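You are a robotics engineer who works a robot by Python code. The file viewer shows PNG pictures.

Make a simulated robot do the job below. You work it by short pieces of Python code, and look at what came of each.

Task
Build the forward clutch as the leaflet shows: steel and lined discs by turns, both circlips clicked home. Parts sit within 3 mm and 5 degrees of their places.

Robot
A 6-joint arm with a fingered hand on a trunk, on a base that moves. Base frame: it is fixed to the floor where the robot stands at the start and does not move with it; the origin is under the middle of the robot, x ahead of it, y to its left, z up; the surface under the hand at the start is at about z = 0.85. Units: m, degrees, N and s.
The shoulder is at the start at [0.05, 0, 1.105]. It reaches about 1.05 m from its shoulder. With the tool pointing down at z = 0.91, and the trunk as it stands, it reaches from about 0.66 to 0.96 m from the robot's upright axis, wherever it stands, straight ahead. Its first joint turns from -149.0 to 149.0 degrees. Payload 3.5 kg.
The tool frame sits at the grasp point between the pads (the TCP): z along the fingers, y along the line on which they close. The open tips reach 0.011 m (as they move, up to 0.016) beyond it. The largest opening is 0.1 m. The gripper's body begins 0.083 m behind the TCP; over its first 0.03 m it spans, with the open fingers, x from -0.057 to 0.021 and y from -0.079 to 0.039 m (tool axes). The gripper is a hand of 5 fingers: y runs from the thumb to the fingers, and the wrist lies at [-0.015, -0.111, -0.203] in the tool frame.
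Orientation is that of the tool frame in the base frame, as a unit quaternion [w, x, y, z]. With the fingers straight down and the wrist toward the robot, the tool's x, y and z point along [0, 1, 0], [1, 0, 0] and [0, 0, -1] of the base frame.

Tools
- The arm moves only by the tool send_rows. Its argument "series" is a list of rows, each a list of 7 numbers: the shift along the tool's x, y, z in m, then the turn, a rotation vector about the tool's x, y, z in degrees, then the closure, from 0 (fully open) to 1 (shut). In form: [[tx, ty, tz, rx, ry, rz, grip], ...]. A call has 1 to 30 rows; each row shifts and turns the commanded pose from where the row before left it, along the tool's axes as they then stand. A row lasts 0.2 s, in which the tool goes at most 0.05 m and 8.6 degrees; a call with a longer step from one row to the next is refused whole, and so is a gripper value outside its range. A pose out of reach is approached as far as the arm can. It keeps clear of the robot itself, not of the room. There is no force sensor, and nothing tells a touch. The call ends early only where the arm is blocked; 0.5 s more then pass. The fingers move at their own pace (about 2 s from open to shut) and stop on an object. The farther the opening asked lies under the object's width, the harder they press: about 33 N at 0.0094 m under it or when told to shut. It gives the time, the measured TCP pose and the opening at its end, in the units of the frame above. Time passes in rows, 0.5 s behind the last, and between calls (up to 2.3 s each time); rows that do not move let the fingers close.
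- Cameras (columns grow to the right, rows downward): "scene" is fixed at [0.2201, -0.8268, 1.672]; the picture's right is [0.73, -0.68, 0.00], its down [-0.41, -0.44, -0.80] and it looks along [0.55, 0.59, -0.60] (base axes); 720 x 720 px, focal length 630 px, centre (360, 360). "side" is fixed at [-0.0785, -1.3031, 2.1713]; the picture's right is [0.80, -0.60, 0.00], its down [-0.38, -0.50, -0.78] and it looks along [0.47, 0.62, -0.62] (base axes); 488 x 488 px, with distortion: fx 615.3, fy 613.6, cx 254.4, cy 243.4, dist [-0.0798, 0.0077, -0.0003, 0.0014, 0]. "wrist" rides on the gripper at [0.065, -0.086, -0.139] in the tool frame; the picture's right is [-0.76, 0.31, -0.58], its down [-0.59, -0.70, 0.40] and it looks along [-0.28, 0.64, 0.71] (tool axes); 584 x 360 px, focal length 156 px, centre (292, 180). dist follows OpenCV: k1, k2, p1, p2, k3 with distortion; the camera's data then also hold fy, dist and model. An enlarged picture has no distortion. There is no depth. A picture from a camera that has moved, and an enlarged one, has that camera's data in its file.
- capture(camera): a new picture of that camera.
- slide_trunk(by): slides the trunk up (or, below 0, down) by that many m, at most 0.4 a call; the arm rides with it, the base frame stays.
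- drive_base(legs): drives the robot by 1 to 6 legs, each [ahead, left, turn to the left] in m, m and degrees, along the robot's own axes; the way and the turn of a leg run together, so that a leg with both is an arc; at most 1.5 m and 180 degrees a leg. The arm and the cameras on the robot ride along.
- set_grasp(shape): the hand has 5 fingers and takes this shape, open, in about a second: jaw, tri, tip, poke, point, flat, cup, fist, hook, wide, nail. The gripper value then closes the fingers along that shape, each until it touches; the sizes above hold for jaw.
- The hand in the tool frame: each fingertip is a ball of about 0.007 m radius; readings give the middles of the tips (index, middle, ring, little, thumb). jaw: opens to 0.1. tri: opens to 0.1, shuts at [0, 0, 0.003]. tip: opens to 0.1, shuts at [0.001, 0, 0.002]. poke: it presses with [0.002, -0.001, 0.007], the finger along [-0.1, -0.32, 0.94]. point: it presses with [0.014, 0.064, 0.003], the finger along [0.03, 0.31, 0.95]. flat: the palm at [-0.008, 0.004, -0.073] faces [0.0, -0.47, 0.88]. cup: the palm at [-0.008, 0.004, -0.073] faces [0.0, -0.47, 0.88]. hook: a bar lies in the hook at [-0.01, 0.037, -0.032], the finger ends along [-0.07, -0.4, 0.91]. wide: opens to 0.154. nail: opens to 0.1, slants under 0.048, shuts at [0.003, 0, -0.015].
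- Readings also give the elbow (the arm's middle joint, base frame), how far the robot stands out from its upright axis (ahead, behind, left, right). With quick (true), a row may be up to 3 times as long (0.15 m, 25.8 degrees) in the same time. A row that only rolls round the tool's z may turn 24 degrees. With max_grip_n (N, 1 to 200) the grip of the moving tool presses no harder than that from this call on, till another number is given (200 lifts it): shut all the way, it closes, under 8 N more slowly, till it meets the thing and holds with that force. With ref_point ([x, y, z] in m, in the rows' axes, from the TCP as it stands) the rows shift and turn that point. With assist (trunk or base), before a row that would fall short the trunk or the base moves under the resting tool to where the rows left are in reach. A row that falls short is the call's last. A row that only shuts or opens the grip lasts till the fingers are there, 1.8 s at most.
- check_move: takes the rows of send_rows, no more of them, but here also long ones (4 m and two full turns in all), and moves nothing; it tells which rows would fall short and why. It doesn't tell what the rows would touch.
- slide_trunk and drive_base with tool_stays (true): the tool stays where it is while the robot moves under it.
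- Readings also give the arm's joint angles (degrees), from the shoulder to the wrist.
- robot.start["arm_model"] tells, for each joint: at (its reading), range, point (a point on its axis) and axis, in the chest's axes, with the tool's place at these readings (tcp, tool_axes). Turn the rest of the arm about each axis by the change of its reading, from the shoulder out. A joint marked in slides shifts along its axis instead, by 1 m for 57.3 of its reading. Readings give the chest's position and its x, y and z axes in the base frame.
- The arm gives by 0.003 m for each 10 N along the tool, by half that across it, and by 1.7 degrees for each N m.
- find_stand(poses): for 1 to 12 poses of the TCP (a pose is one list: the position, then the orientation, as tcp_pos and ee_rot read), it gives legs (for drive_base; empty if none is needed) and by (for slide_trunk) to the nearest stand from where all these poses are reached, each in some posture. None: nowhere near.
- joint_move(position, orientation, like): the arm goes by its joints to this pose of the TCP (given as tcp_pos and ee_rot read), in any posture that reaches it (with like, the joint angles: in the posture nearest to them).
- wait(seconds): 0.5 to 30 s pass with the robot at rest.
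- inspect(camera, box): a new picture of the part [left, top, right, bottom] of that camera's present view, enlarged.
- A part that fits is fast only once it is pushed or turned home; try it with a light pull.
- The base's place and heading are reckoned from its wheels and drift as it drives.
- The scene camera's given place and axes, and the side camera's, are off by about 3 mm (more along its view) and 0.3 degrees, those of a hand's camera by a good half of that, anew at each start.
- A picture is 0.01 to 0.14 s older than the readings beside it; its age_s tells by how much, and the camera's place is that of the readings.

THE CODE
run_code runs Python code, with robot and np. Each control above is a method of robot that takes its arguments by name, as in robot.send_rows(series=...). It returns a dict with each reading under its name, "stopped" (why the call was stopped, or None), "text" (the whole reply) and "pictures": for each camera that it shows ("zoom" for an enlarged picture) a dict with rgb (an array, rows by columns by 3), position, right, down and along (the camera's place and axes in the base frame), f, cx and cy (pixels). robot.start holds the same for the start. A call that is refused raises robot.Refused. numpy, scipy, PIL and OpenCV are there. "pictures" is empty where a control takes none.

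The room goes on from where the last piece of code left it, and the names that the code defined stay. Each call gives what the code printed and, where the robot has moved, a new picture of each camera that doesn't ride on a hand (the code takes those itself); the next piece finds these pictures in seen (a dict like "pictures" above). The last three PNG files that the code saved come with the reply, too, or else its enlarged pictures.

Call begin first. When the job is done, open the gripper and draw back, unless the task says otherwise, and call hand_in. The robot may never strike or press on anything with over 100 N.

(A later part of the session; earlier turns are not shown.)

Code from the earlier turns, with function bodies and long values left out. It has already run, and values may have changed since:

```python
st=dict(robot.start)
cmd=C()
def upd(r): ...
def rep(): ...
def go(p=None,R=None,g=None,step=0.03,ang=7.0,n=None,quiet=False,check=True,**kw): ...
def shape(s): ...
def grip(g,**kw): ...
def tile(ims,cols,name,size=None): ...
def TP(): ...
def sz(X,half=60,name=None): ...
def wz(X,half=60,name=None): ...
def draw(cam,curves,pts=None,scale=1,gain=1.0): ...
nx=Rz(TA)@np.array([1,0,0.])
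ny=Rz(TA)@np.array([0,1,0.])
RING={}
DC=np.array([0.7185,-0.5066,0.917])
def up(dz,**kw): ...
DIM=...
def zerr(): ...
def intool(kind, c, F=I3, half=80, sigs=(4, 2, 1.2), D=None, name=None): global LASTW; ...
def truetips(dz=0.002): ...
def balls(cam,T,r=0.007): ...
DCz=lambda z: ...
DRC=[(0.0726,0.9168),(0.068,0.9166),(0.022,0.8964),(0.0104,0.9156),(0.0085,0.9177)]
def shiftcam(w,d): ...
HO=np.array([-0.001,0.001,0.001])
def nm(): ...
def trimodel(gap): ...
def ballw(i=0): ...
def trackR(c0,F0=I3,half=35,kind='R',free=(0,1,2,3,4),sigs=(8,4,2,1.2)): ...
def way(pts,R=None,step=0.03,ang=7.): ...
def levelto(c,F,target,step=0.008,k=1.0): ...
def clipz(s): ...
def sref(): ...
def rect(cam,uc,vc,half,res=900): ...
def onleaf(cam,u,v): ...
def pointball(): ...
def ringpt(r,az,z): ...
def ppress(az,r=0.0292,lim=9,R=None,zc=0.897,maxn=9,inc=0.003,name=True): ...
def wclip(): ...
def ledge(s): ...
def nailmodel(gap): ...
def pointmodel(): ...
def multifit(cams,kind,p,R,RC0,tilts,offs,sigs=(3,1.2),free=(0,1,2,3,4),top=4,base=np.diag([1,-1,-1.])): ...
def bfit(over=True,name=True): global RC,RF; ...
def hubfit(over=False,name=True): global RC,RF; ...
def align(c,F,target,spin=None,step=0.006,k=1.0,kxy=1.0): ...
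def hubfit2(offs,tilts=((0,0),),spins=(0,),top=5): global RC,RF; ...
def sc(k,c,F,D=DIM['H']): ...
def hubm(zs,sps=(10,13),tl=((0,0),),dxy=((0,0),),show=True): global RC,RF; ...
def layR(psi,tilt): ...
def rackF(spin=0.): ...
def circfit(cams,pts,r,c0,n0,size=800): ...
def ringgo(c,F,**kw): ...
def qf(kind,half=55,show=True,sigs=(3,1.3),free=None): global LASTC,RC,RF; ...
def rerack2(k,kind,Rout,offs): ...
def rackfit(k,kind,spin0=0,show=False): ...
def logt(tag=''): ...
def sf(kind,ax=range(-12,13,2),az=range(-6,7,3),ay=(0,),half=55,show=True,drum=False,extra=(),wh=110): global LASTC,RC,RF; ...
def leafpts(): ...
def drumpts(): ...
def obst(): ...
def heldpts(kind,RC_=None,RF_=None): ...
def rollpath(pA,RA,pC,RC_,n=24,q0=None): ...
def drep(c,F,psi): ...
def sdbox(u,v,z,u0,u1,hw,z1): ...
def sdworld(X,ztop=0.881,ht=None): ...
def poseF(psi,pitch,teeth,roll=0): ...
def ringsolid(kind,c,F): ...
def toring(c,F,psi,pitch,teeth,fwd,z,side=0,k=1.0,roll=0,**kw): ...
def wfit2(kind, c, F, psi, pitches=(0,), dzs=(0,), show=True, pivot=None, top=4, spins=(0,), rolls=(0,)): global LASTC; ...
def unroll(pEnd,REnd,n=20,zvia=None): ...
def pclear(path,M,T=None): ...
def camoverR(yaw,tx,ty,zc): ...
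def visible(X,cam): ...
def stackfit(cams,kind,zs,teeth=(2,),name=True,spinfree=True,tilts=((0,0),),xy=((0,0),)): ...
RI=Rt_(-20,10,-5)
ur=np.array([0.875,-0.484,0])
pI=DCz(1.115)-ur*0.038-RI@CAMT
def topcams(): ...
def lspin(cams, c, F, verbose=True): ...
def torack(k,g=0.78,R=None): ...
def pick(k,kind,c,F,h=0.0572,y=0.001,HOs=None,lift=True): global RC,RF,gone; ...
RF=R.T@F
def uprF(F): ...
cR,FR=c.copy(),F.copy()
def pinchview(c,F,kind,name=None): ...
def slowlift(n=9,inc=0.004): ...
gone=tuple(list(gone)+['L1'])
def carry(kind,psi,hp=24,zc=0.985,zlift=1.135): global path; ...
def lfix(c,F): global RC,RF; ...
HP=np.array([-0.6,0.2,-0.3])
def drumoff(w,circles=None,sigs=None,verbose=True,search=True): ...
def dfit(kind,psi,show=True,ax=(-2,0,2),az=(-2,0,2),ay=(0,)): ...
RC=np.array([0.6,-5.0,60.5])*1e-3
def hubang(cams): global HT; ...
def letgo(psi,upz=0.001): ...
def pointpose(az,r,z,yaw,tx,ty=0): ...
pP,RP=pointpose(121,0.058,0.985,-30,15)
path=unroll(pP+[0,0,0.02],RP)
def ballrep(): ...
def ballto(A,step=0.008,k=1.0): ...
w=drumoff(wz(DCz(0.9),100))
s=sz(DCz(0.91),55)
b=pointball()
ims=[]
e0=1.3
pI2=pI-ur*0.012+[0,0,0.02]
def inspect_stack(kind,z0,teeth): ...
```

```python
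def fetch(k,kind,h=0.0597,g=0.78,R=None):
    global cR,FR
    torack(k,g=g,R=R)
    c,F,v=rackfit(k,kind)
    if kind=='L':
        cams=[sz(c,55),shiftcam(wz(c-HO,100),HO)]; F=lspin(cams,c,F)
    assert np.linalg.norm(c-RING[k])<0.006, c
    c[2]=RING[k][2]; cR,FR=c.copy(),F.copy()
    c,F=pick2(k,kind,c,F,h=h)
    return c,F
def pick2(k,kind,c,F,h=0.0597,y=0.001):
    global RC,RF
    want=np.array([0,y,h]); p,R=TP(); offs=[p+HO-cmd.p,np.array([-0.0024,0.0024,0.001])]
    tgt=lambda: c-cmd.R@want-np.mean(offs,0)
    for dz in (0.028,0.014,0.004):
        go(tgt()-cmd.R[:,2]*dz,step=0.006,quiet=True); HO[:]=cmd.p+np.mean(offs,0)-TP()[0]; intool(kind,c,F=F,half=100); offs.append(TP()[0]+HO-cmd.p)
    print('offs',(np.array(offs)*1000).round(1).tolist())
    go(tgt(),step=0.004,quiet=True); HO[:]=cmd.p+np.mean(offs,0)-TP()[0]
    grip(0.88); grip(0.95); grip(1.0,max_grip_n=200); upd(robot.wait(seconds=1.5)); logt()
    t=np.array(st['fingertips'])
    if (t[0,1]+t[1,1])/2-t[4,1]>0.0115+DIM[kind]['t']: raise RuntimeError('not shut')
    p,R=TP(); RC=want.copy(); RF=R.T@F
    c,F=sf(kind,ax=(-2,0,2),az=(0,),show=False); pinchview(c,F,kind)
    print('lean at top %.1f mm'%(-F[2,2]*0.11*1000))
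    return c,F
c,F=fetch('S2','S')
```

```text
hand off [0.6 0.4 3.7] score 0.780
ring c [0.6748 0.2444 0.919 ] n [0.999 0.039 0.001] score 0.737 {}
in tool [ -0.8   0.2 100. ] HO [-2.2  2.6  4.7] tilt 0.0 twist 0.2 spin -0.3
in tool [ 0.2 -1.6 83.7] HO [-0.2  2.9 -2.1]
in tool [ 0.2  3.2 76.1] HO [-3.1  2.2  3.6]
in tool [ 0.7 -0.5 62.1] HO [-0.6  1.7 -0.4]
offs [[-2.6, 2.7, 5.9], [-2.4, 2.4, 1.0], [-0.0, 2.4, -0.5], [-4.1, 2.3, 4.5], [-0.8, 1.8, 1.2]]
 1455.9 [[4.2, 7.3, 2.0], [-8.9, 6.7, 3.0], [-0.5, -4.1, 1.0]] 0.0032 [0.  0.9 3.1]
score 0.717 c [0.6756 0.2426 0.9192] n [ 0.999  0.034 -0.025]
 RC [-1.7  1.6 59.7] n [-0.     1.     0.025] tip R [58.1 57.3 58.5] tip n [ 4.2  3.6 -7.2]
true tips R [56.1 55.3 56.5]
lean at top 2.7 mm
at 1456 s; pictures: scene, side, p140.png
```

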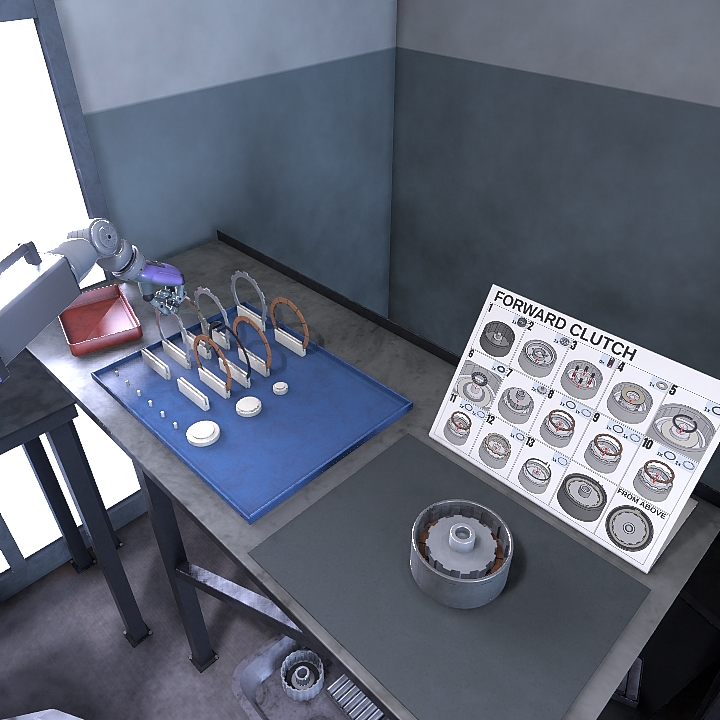

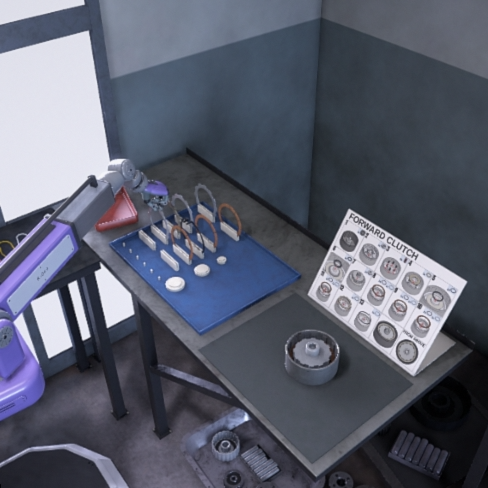

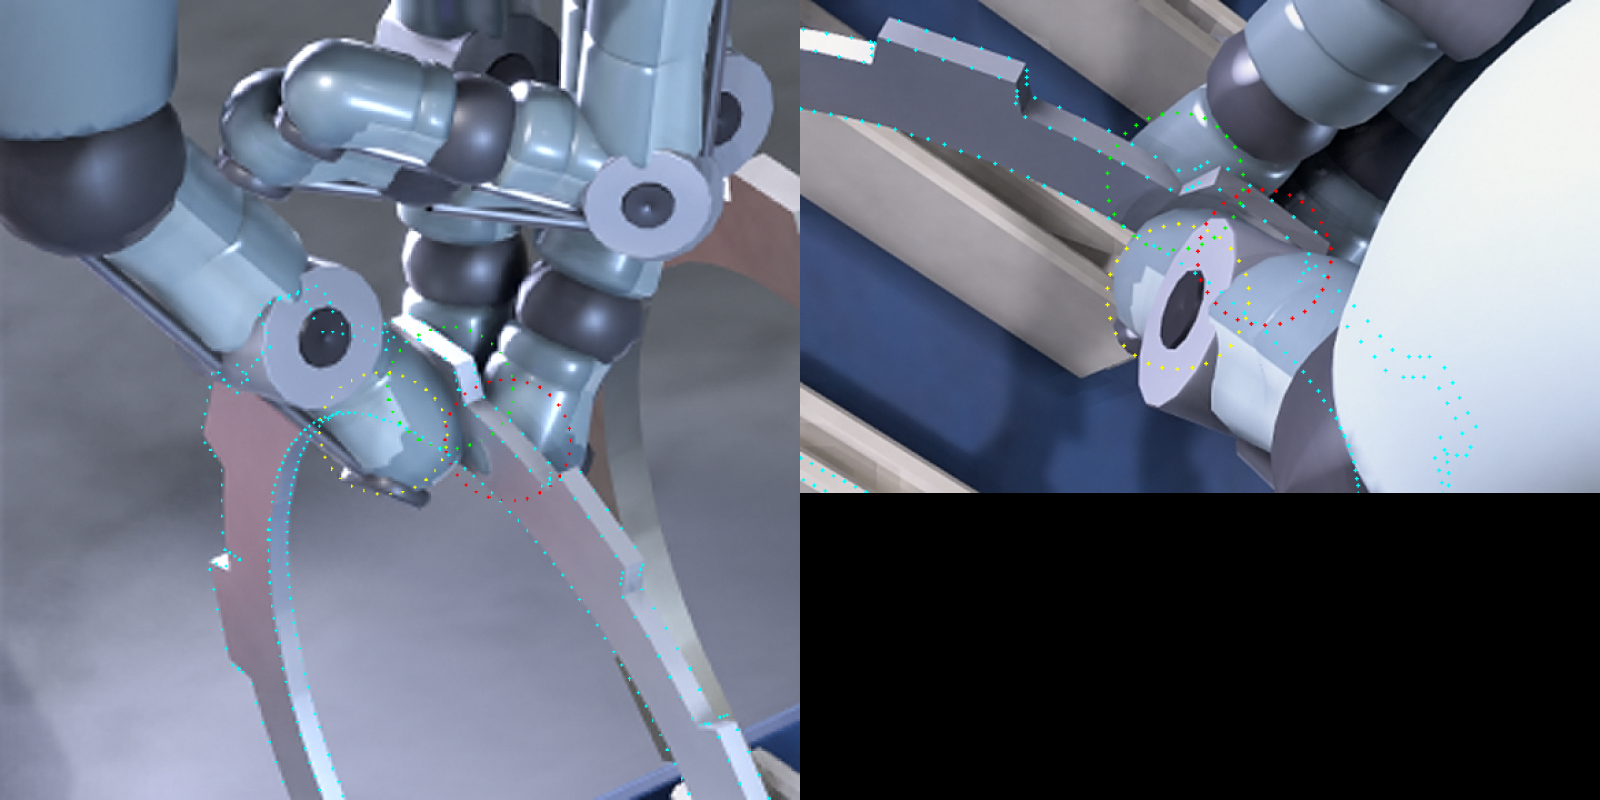

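```python
def repinch(kind,dz,dx,dy=0):
    global RC,RF
    grip(0.86); go(cmd.p+nx*dx+ny*dy+[0,0,dz],quiet=True); grip(0.95); grip(1.0); upd(robot.wait(seconds=1.5)); logt()
    p,R=TP(); RC=R.T@(cR-p-HO); RF=R.T@FR
    c,F=sf(kind,ax=(-2,0,2),az=(0,),show=False); pinchview(c,F,kind); print('lean at top %.1f mm'%(-F[2,2]*0.11*1000)); return c,F
c,F=repinch('S',0.0015,-0.0015,-0.0005)
```

```text
1461.9 [[8.9, 7.3, 2.6], [-8.2, 6.9, 3.3], [0.6, -3.6, 1.6]] 0.0006 [-0.2  0.8  2.2]
score 0.706 c [0.6746 0.243  0.9193] n [0.999 0.034 0.001]
 RC [-0.8  2.2 60.6] n [-0.  1.  0.] tip R [58.8 57.8 59. ] tip n [ 5.1  4.7 -5.8]
true tips R [56.8 55.8 57. ]
lean at top -0.1 mm
at 1462 s; pictures: scene, side, p141.png
```

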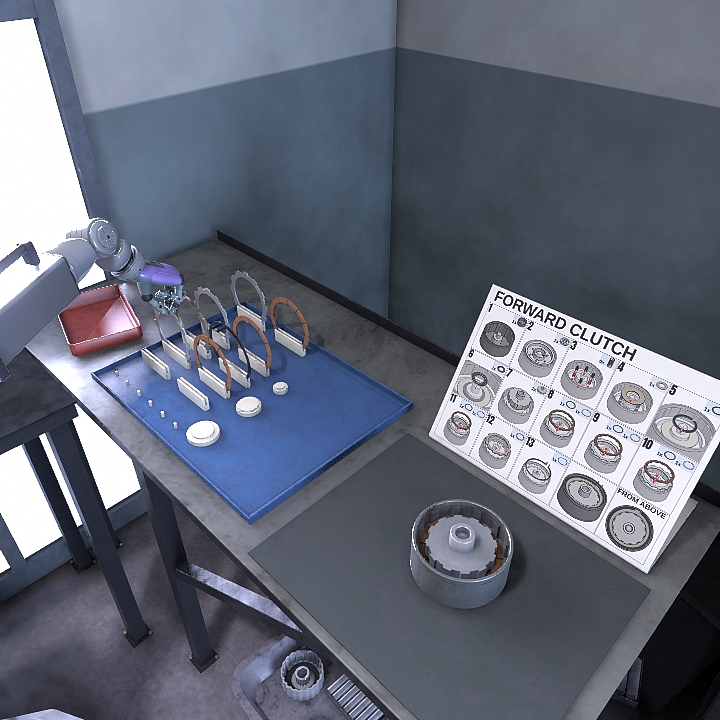

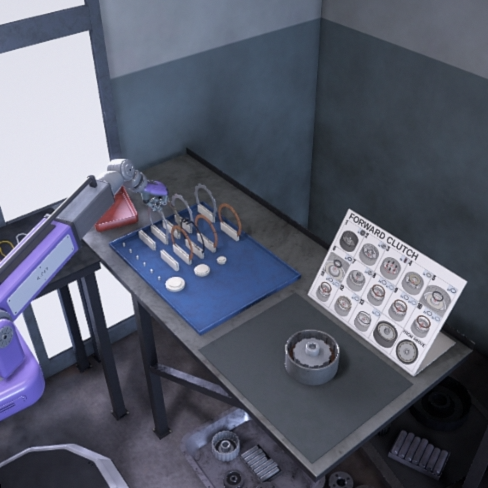

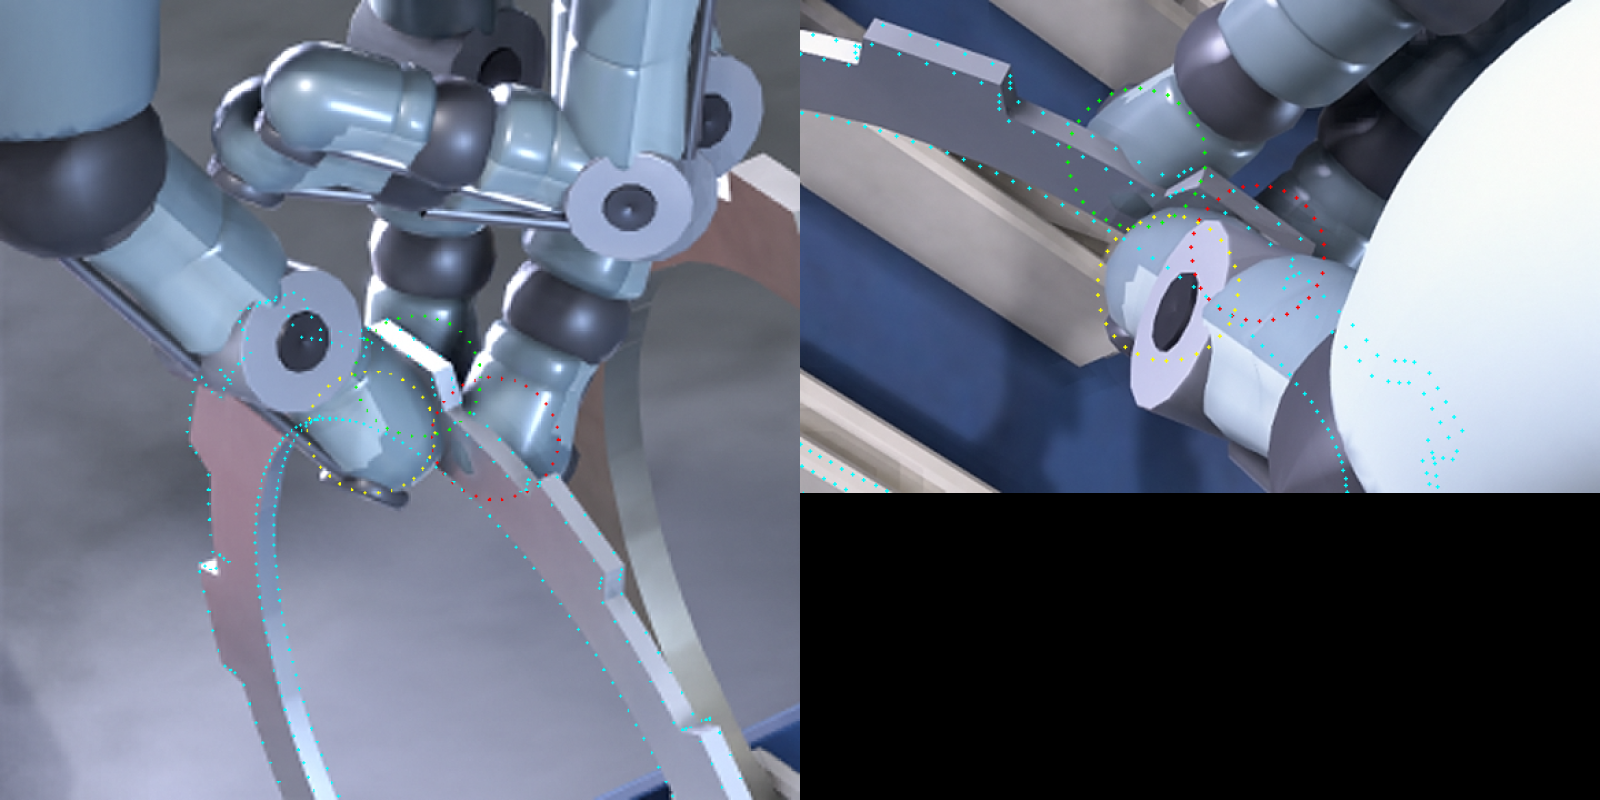

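```python
def liftcarry(k,kind,psi,hp=24):
    global gone
    ok=slowlift(); assert ok
    c,F=sf(kind,show=False); tl=(truetips()-c)@F*1000; Rr=np.hypot(tl[:,0],tl[:,1])
    if Rr.min()<52.5 or Rr.max()>61.5: pinchview(c,F,kind); raise RuntimeError('pinch off band %s'%Rr)
    gone=tuple(list(gone)+[k])
    return carry(kind,psi,hp=hp)
psi=-58
c,F=liftcarry('S2','S',psi)
```

```text
1462.8 [[8.9, 7.3, 2.6], [-8.2, 6.9, 3.3], [0.6, -3.6, 1.6]] 0.0015 [-1.5 -0.3  3.3]
 1463.6 [[6.8, 7.0, 2.7], [-8.2, 6.9, 3.3], [0.6, -3.6, 1.6]] 0.0031 [ 0.1 -0.5  2.5]
 1464.4 [[6.8, 7.0, 2.7], [-8.2, 6.9, 3.3], [0.6, -3.6, 1.6]] 0.0031 [-1.4  0.3  2.9]
 1465.2 [[6.8, 7.0, 2.7], [-8.2, 6.9, 3.3], [-0.4, -4.4, 1.0]] 0.0035 [-0.5  0.1  3. ]
 1465.8 [[6.8, 7.0, 2.7], [-8.2, 6.9, 3.3], [-0.4, -4.4, 1.0]] 0.0035 [ 0.7 -0.2  2.8]
 1466.5 [[6.8, 7.0, 2.7], [-8.2, 6.9, 3.3], [-0.4, -4.4, 1.0]] 0.0035 [-0.7  0.3  2.8]
 1467.4 [[10.6, 6.8, 1.7], [-8.2, 6.9, 3.3], [1.8, -4.0, 1.0]] 0.0001 [-0.8 -1.   3.8]
 1468.2 [[8.1, 8.3, 1.3], [-8.8, 5.3, 2.8], [0.7, -3.9, 0.6]] 0.0008 [-0.3 -0.2  3.3]
 1469.1 [[8.1, 8.3, 1.3], [-8.8, 5.3, 2.8], [0.7, -3.9, 0.6]] 0.0008 [-0.1 -0.7  4.4]
score 0.817 c [0.6703 0.2422 0.956 ] n [ 0.992 -0.098 -0.075]
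 RC [-0.7 -2.2 61. ] n [-0.132  0.988  0.077] tip R [61.1 59.1 60.1] tip n [ 4.6  4.  -6.6]
path clear 23 [  22.   97.    0.   12.  -17.  -74. -142.]
 1470.8 [[8.1, 8.3, 1.3], [-8.8, 5.3, 2.8], [0.7, -3.9, 0.6]] 0.0009 [ 1.3 -0.4  3.1]
 1475.8 [[7.2, 7.5, 1.1], [-8.8, 5.3, 2.8], [0.7, -3.9, 0.6]] 0.002 [ 1.4 -1.6  0.6]
 1481.3 [[7.2, 7.5, 1.1], [-8.8, 5.3, 2.8], [0.7, -3.9, 0.6]] 0.002 [-0.5  0.1  1.4]
score 0.901 c [ 0.6831 -0.406   0.9907] n [ 0.668  0.475 -0.573]
 RC [-0.1 -0.1 60.4] n [-0.15   0.987  0.061] tip R [60.2 58.4 59.5] tip n [ 2.8  3.1 -7.5]
 1485.5 [[7.2, 7.5, 1.1], [-8.8, 5.3, 2.8], [0.0, -4.1, 1.5]] 0.002 [ 0.5 -1.5  0.9]
HO [ 0.3  0.6 -0.1] score 0.746
score 0.815 c [ 0.7188 -0.5046  0.983 ] n [-0.079  0.406 -0.911]
 RC [-1.6  0.6 60.2] n [-0.146  0.989  0.022] tip R [60.  57.8 58.6] tip n [ 4.2  4.4 -6.2]
 ring: fwd -1.6 side 1.3 z 0.9830 | pitch 22.7 roll -8.5 | teeth 0.9 | far z 0.9608 near z 1.0052
at 1486 s; pictures: scene, side, p142.png
```

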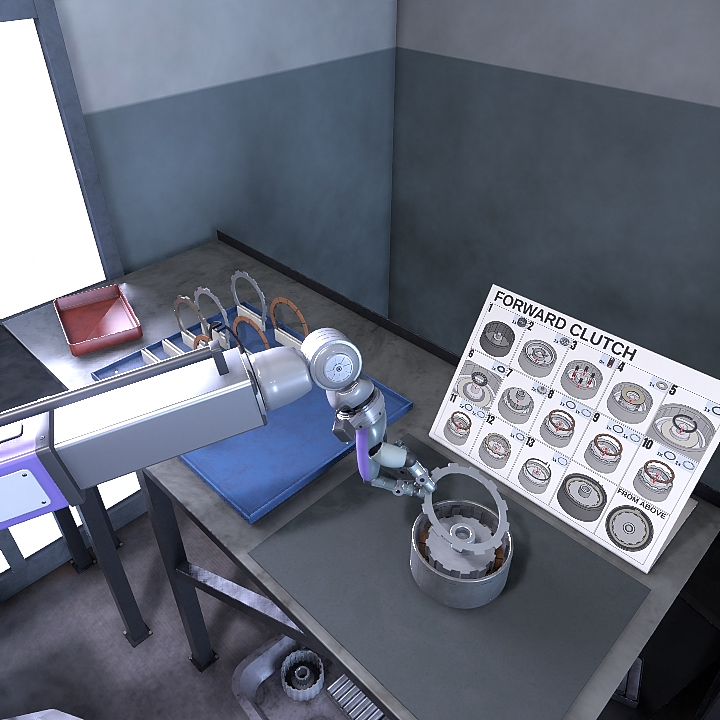

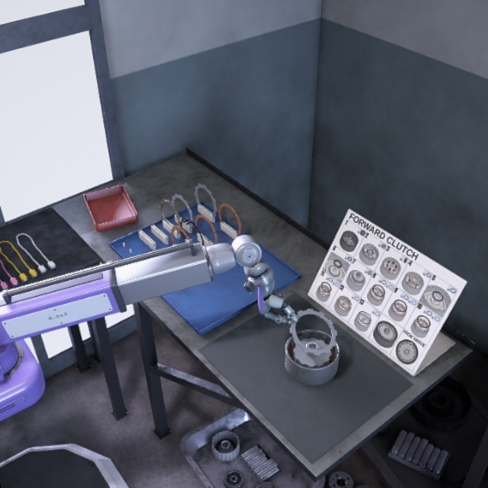

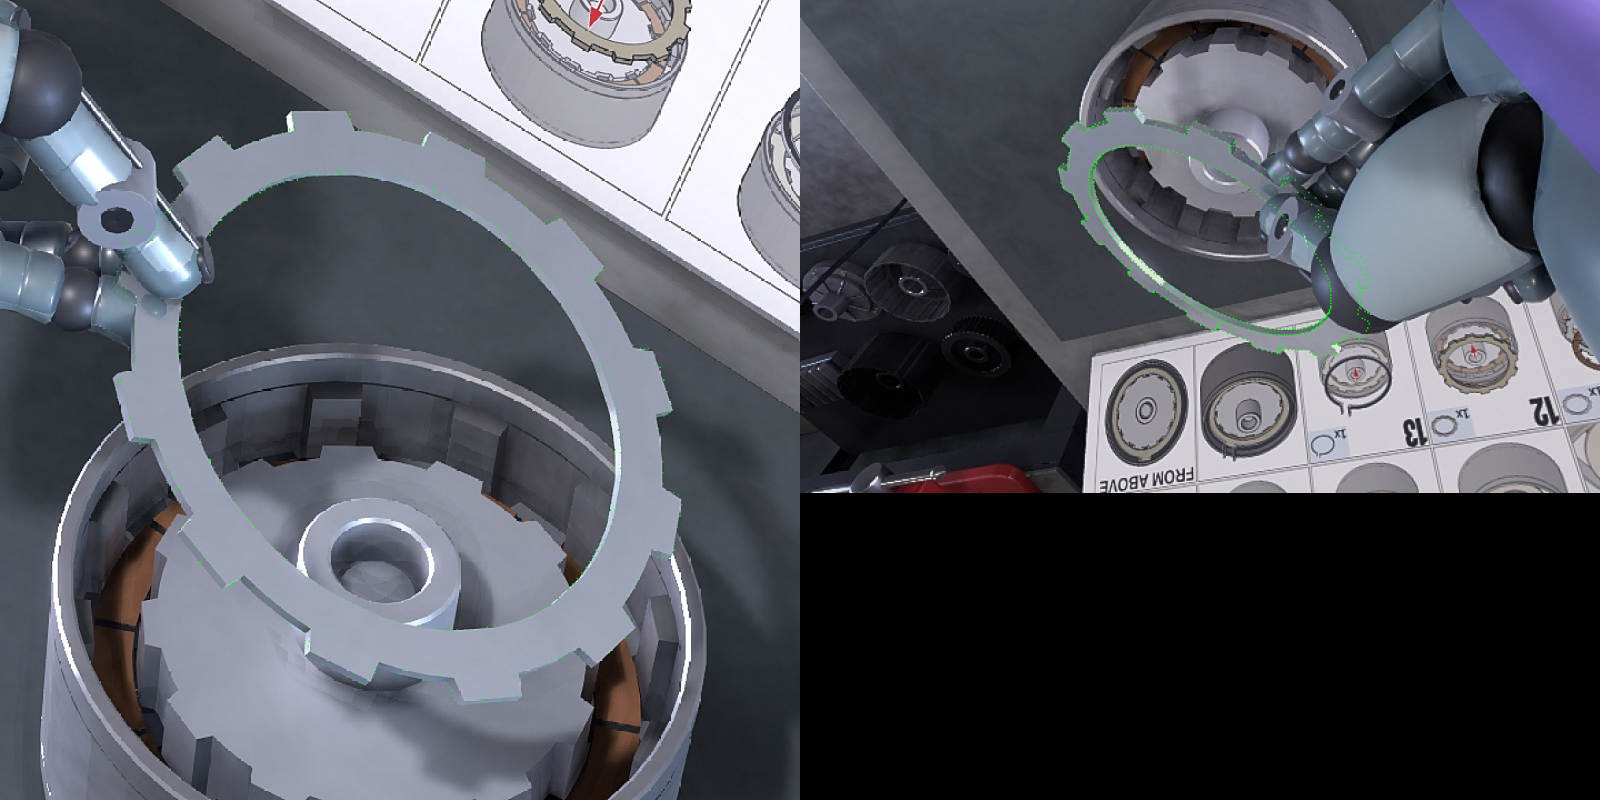

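```python
def lay(kind,c,F,psi,teeth,pitch=21.5,fwd=3.0,zs=(0.948,0.932,0.926,0.9208)):
    for i,z in enumerate(zs):
        toring(c,F,psi,pitch,teeth,fwd,z,step=0.008 if i<2 else 0.003); c,F=dfit(kind,psi,show=(i==len(zs)-1)); logt()
    return c,F
c,F=lay('S',c,F,psi,1.7)
```

```text
HO [-0.8 -0.8  0.1] score 0.589
score 0.826 c [ 0.719  -0.5095  0.9475] n [-0.202  0.313 -0.928]
 RC [-2.5  1.  59.6] n [-0.14   0.99   0.014] tip R [59.5 57.1 58.2] tip n [ 4.2  4.3 -5.7]
 ring: fwd 2.7 side -1.1 z 0.9475 | pitch 21.9 roll 0.3 | teeth 1.9 | far z 0.9261 near z 0.9689
 1486.9 [[7.2, 7.5, 1.1], [-8.8, 5.3, 2.8], [-0.6, -3.6, 1.3]] 0.002 [ 0.1 -1.2 -0.1]
HO [-1.6 -0.5 -1.1] score 0.710
score 0.826 c [ 0.7194 -0.5087  0.9309] n [-0.195  0.311 -0.93 ]
 RC [-2.7  0.6 59.7] n [-0.14   0.99   0.013] tip R [59.6 57.2 58.3] tip n [ 4.6  4.7 -5.3]
 ring: fwd 2.2 side -0.3 z 0.9309 | pitch 21.5 roll 0.1 | teeth 1.8 | far z 0.9098 near z 0.9520
 1487.8 [[7.2, 7.5, 1.1], [-8.8, 5.3, 2.8], [-0.6, -3.6, 1.3]] 0.002 [-0.4 -0.9 -0.5]
HO [-0.2 -0.3 -0.2] score 0.744
score 0.838 c [ 0.7204 -0.5085  0.9276] n [-0.192  0.31  -0.931]
 RC [-2.   0.3 59.1] n [-0.143  0.99   0.015] tip R [59.  56.7 57.4] tip n [ 5.   5.1 -5.3]
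 ring: fwd 2.6 side 0.6 z 0.9276 | pitch 21.4 roll -0.1 | teeth 1.8 | far z 0.9066 near z 0.9486
 1488.6 [[7.2, 7.5, 1.1], [-8.8, 5.3, 2.8], [-0.3, -4.0, 1.7]] 0.002 [-1.3 -0.  -0.3]
HO [-0.6 -0.3 -0.1] score 0.773
score 0.835 c [ 0.7205 -0.5089  0.9226] n [-0.175  0.29  -0.941]
 RC [-2.  -0.8 59.2] n [-0.147  0.988  0.044] tip R [59.3 57.  57.3] tip n [ 4.3  4.6 -5.9]
 ring: fwd 3.0 side 0.5 z 0.9226 | pitch 19.8 roll -0.3 | teeth 1.3 | far z 0.9032 near z 0.9421
 1489.5 [[7.2, 7.5, 1.1], [-8.8, 5.3, 2.8], [-0.3, -4.0, 1.7]] 0.002 [-0.7  1.1  1. ]
at 1490 s; pictures: scene, side, p143.png
```

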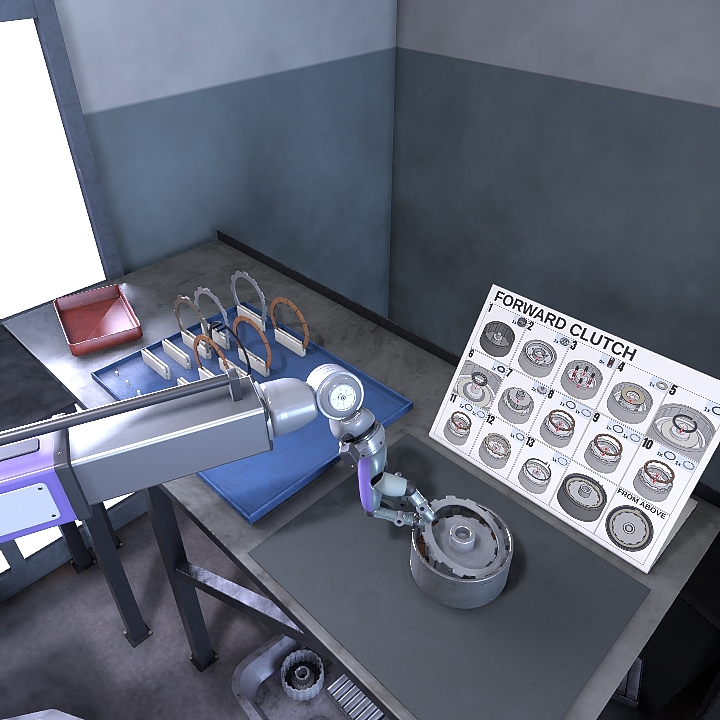

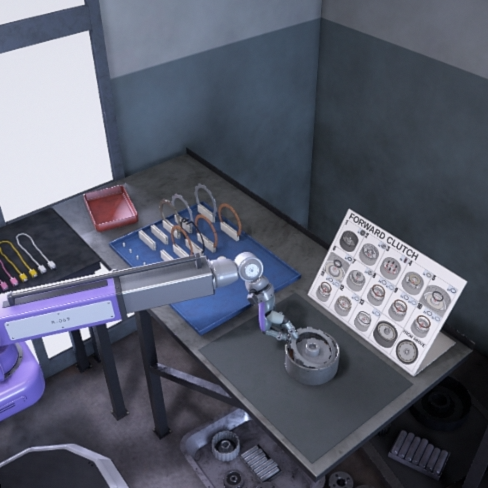

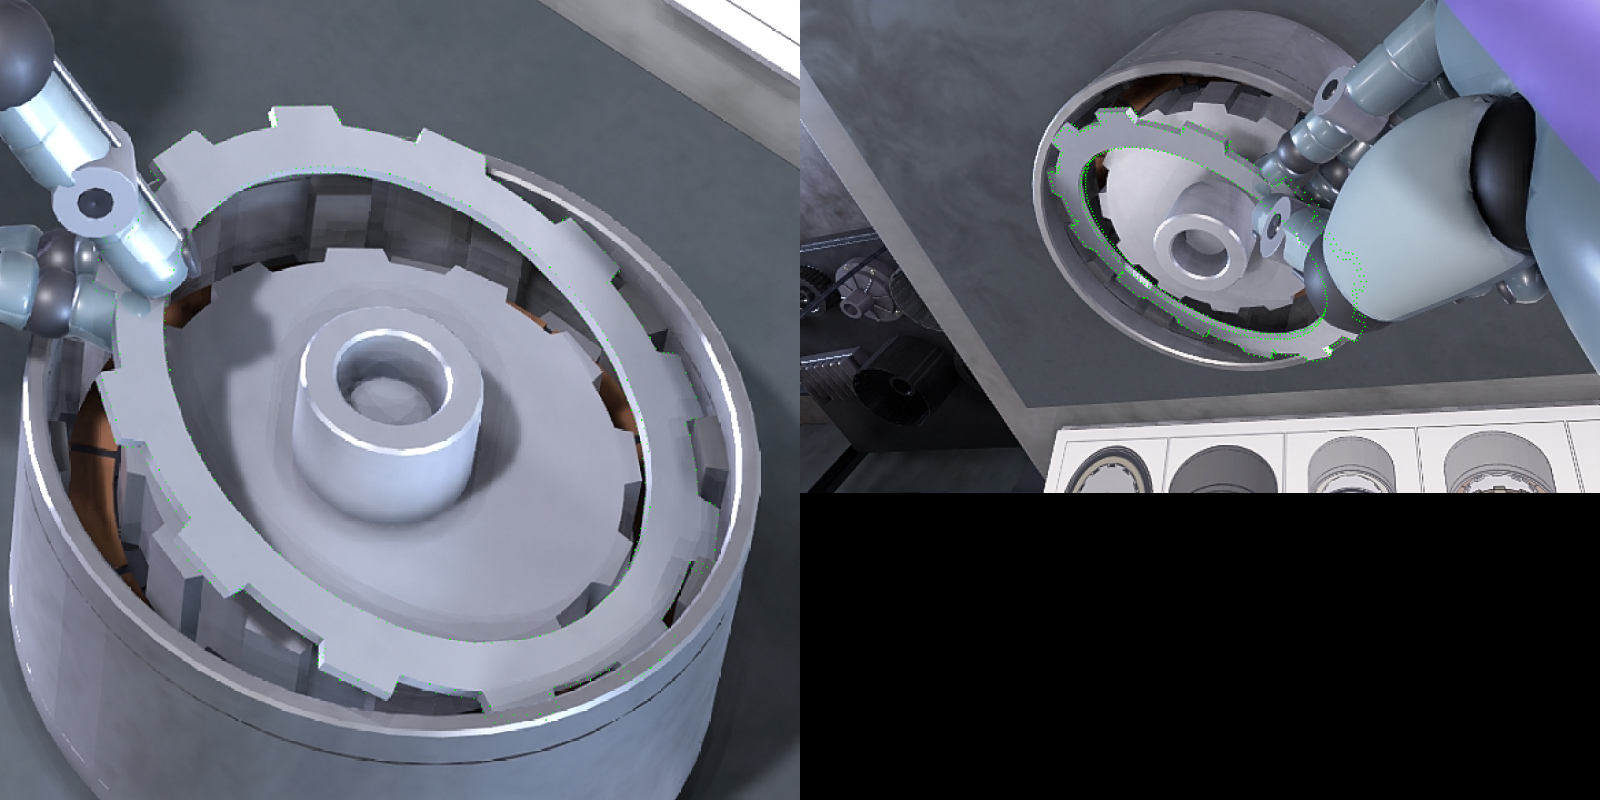

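```python
def sdrep(kind,c,F,zt=0.886):
    X=ringsolid(kind,c,F); sd=sdworld(X,zt); az=np.degrees(np.arctan2(X[:,1]-DC[1],X[:,0]-DC[0]))
    print(' clear [spline,hubtooth,wall,hub]',(sd.min(0)[:4]*1000).round(1),'at az',az[sd.argmin(0)[:4]].round())
sdrep('S',c,F); _,d,s_=poseF(psi,0,0)
go(cmd.p+d*0.0008-s_*0.0003,quiet=True); c,F=dfit('S',psi); sdrep('S',c,F); logt()
```

```text
clear [spline,hubtooth,wall,hub] [ 0.5  0.4 -0.3  3.8] at az [-11. -68.   5. -66.]
HO [-0.4  0.5 -0.1] score 0.771
score 0.833 c [ 0.7206 -0.5089  0.9226] n [-0.179  0.295 -0.939]
 RC [-2.1 -0.4 59.3] n [-0.146  0.989  0.037] tip R [59.3 57.  57.4] tip n [ 4.3  4.5 -6. ]
 ring: fwd 3.1 side 0.5 z 0.9226 | pitch 20.2 roll -0.2 | teeth 1.2 | far z 0.9028 near z 0.9424
 clear [spline,hubtooth,wall,hub] [ 0.5  0.3 -0.3  3.7] at az [-11. -68.   5. -66.]
 1490.1 [[7.2, 7.5, 1.1], [-8.8, 5.3, 2.8], [-0.3, -4.0, 1.7]] 0.002 [-1.2  1.   1.9]
at 1490 s; pictures: scene, side, p144.png
```

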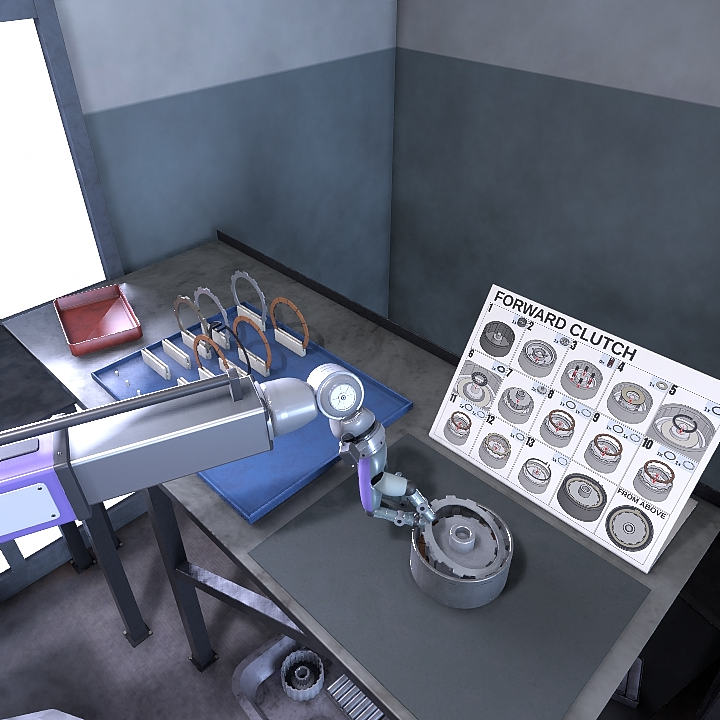

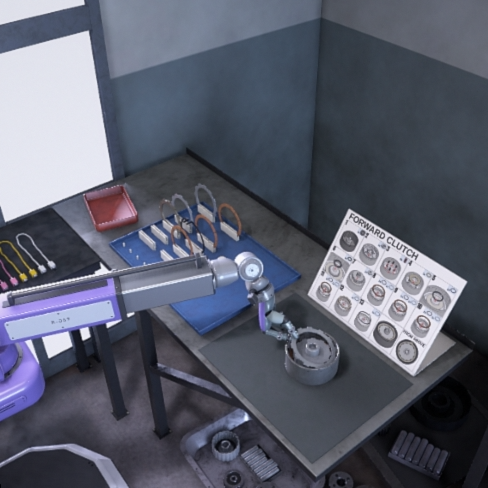

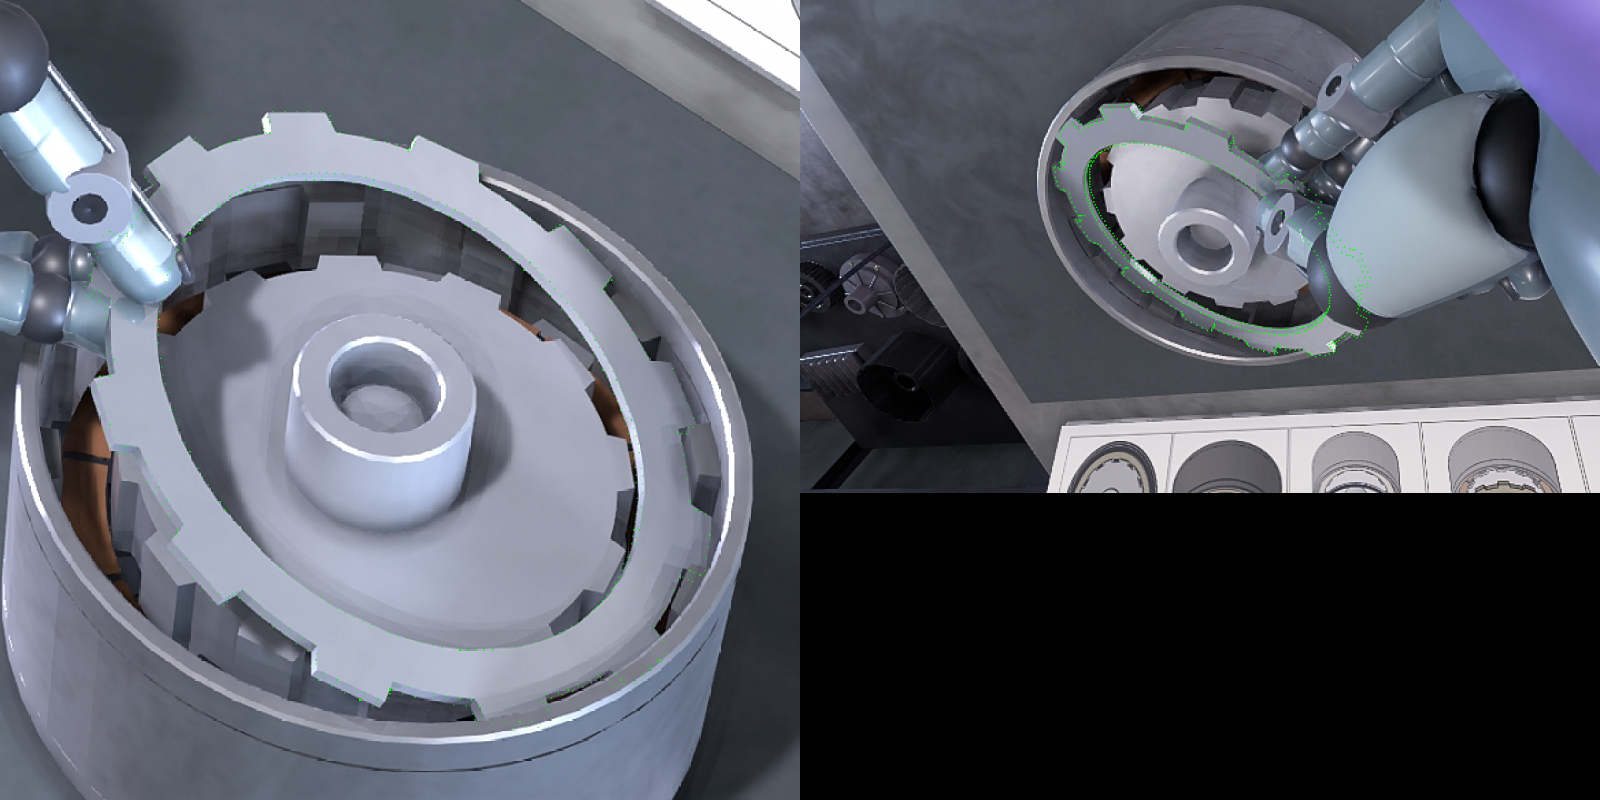

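```python
go(cmd.p-s_*0.0008+[0,0,-0.002],step=0.002,quiet=True); c,F=dfit('S',psi); sdrep('S',c,F); logt()
```

```text
HO [0. 1. 0.] score 0.775
score 0.830 c [ 0.7204 -0.5088  0.9219] n [-0.164  0.271 -0.949]
 RC [-1.8 -2.1 59. ] n [-0.147  0.987  0.066] tip R [59.2 56.9 57. ] tip n [ 4.3  4.6 -5.9]
 ring: fwd 2.9 side 0.5 z 0.9219 | pitch 18.5 roll -0.2 | teeth 1.3 | far z 0.9037 near z 0.9401
 clear [spline,hubtooth,wall,hub] [ 0.4  0.7 -0.3  4.1] at az [-13. -68.   5. -68.]
 1490.8 [[7.2, 7.5, 1.1], [-8.8, 5.3, 2.8], [-0.3, -4.0, 1.7]] 0.002 [-1.4  1.7  0.7]
at 1491 s; pictures: scene, side, p145.png
```

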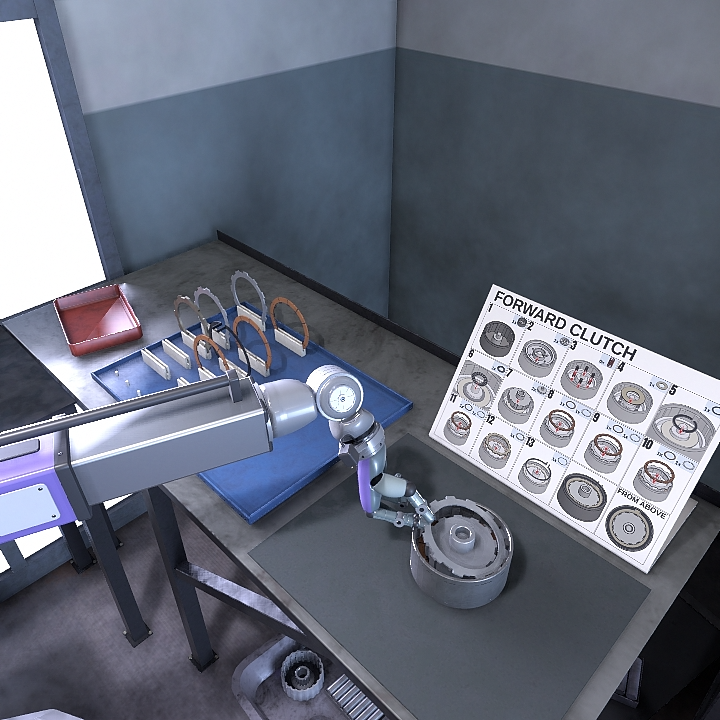

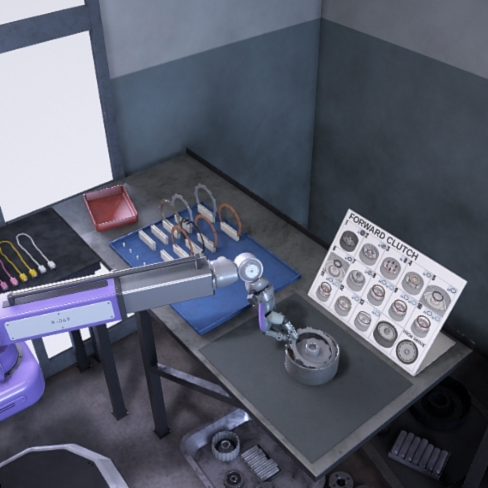

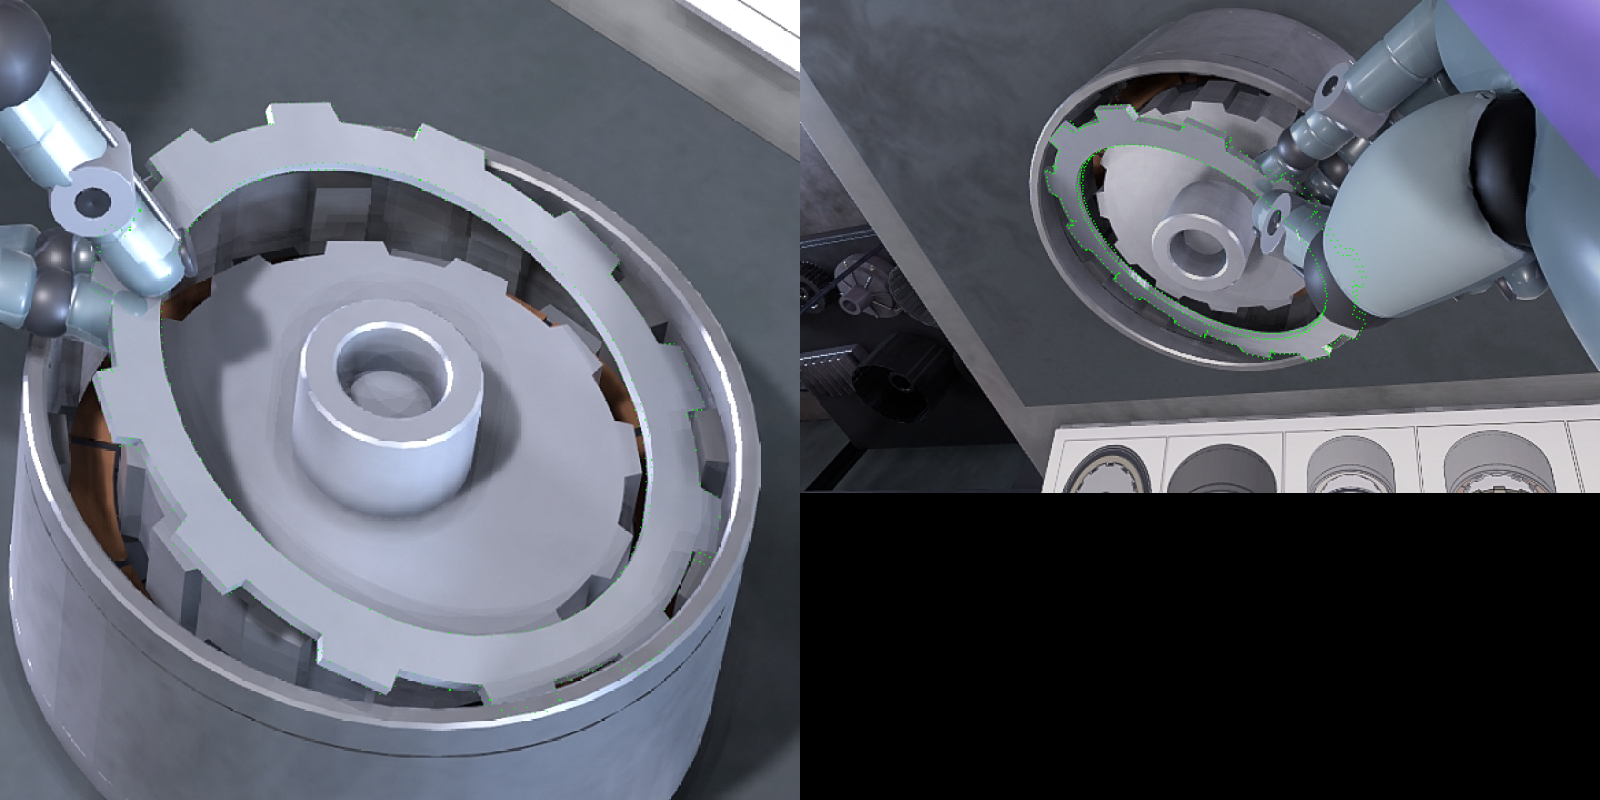

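```python
go(cmd.p+[-0.0012,0.0002,0.002],step=0.002,quiet=True); c,F=dfit('S',psi,False); sdrep('S',c,F); logt()
go(cmd.p+[0,0,-0.0015],step=0.002,quiet=True); c,F=dfit('S',psi); sdrep('S',c,F); logt()
```

```text
HO [-0.1  0.3 -0.2] score 0.778
score 0.791 c [ 0.7206 -0.5094  0.9193] n [-0.202  0.328 -0.923]
 RC [-3.4  2.3 60.5] n [-0.144  0.99  -0.006] tip R [60.5 59.6 58.9] tip n [ 4.   4.1 -6.3]
 ring: fwd 3.5 side 0.3 z 0.9193 | pitch 22.6 roll -0.1 | teeth 2.6 | far z 0.8971 near z 0.9414
 clear [spline,hubtooth,wall,hub] [ 0.2 -0.1 -0.1  3.2] at az [-10. -51.   6. -63.]
 1491.4 [[7.2, 7.5, 1.1], [-9.4, 5.2, 1.2], [-0.3, -4.0, 1.7]] 0.002 [0.4 0.1 1.7]
HO [-0.3  0.4 -0.2] score 0.783
score 0.795 c [ 0.7207 -0.5093  0.9187] n [-0.2    0.321 -0.926]
 RC [-3.8  1.8 60.3] n [-0.142  0.99   0.002] tip R [60.3 58.  58.6] tip n [ 4.   4.8 -6.3]
 ring: fwd 3.5 side 0.5 z 0.9187 | pitch 22.2 roll -0.0 | teeth 3.1 | far z 0.8969 near z 0.9404
 clear [spline,hubtooth,wall,hub] [ 0.1  0.1 -0.3  3.4] at az [-12. -69.   7. -62.]
 1491.8 [[7.2, 7.5, 1.1], [-8.6, 6.1, 2.4], [-0.3, -4.0, 1.7]] 0.002 [ 0.3 -0.5  2.4]
at 1492 s; pictures: scene, side, p146.png
```

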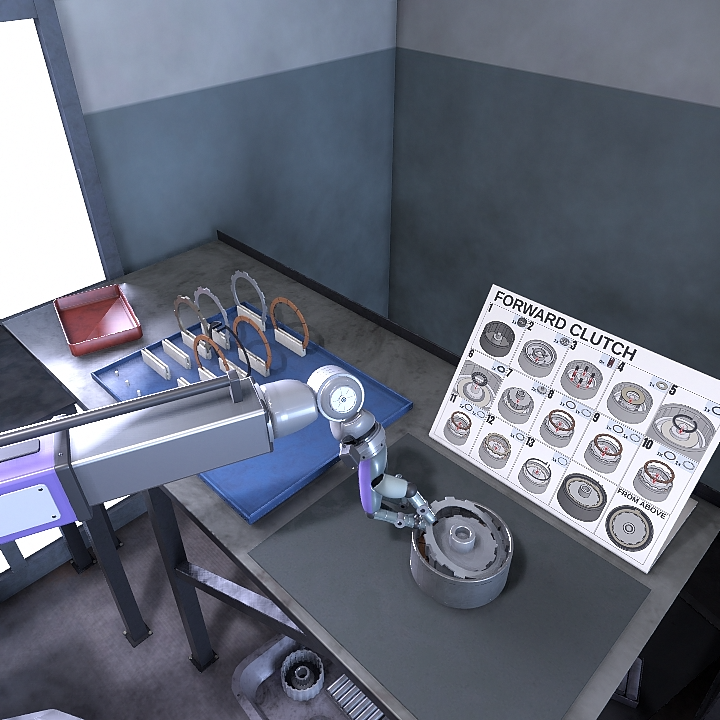

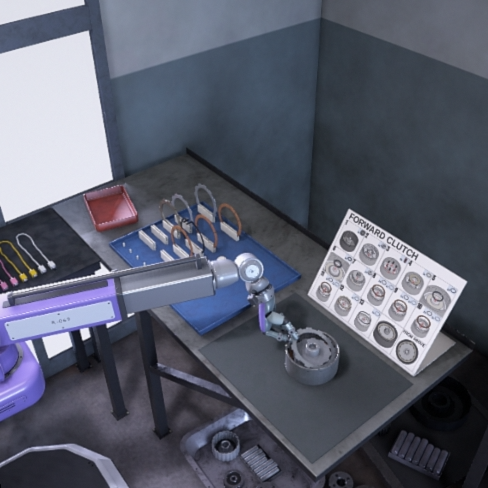

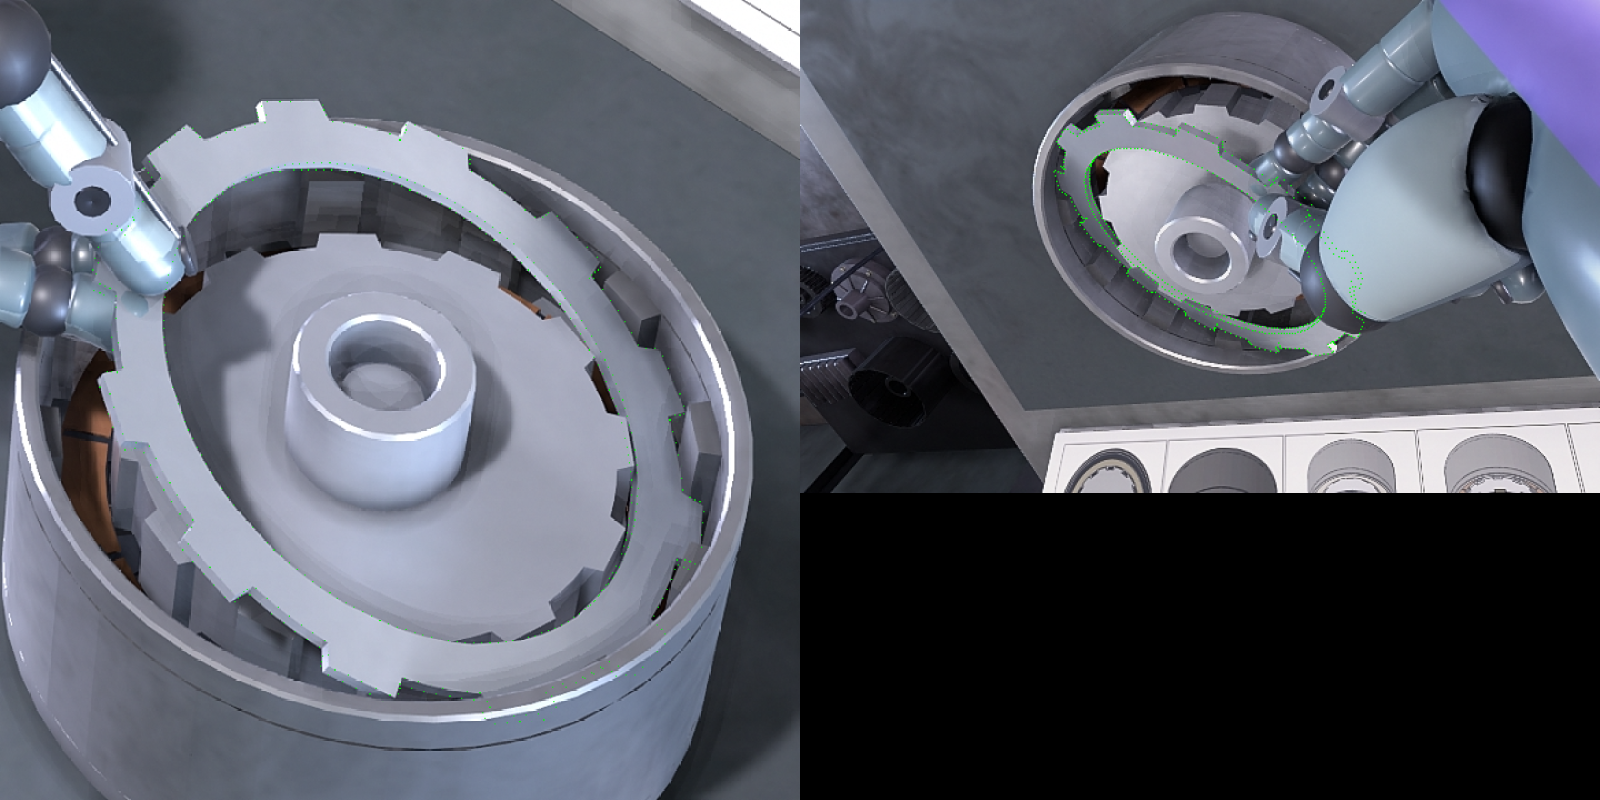

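```python
cams=letgo(psi,upz=0.002)
```

```text
1492.8 [[6.6, 10.0, 3.3], [-9.6, 8.1, 2.4], [0.0, -7.3, 1.3]] 0.0088 [ 0.4 -1.   1.7]
 1496.1 [[8.9, 10.2, 2.4], [-8.9, 10.7, 4.2], [0.6, -11.6, 3.2]] 0.0066 [-0.2 -0.8  1.8]
HO [-0.4  1.  -0.8] score 0.848
at 1496 s; pictures: scene, side, p147.png
```

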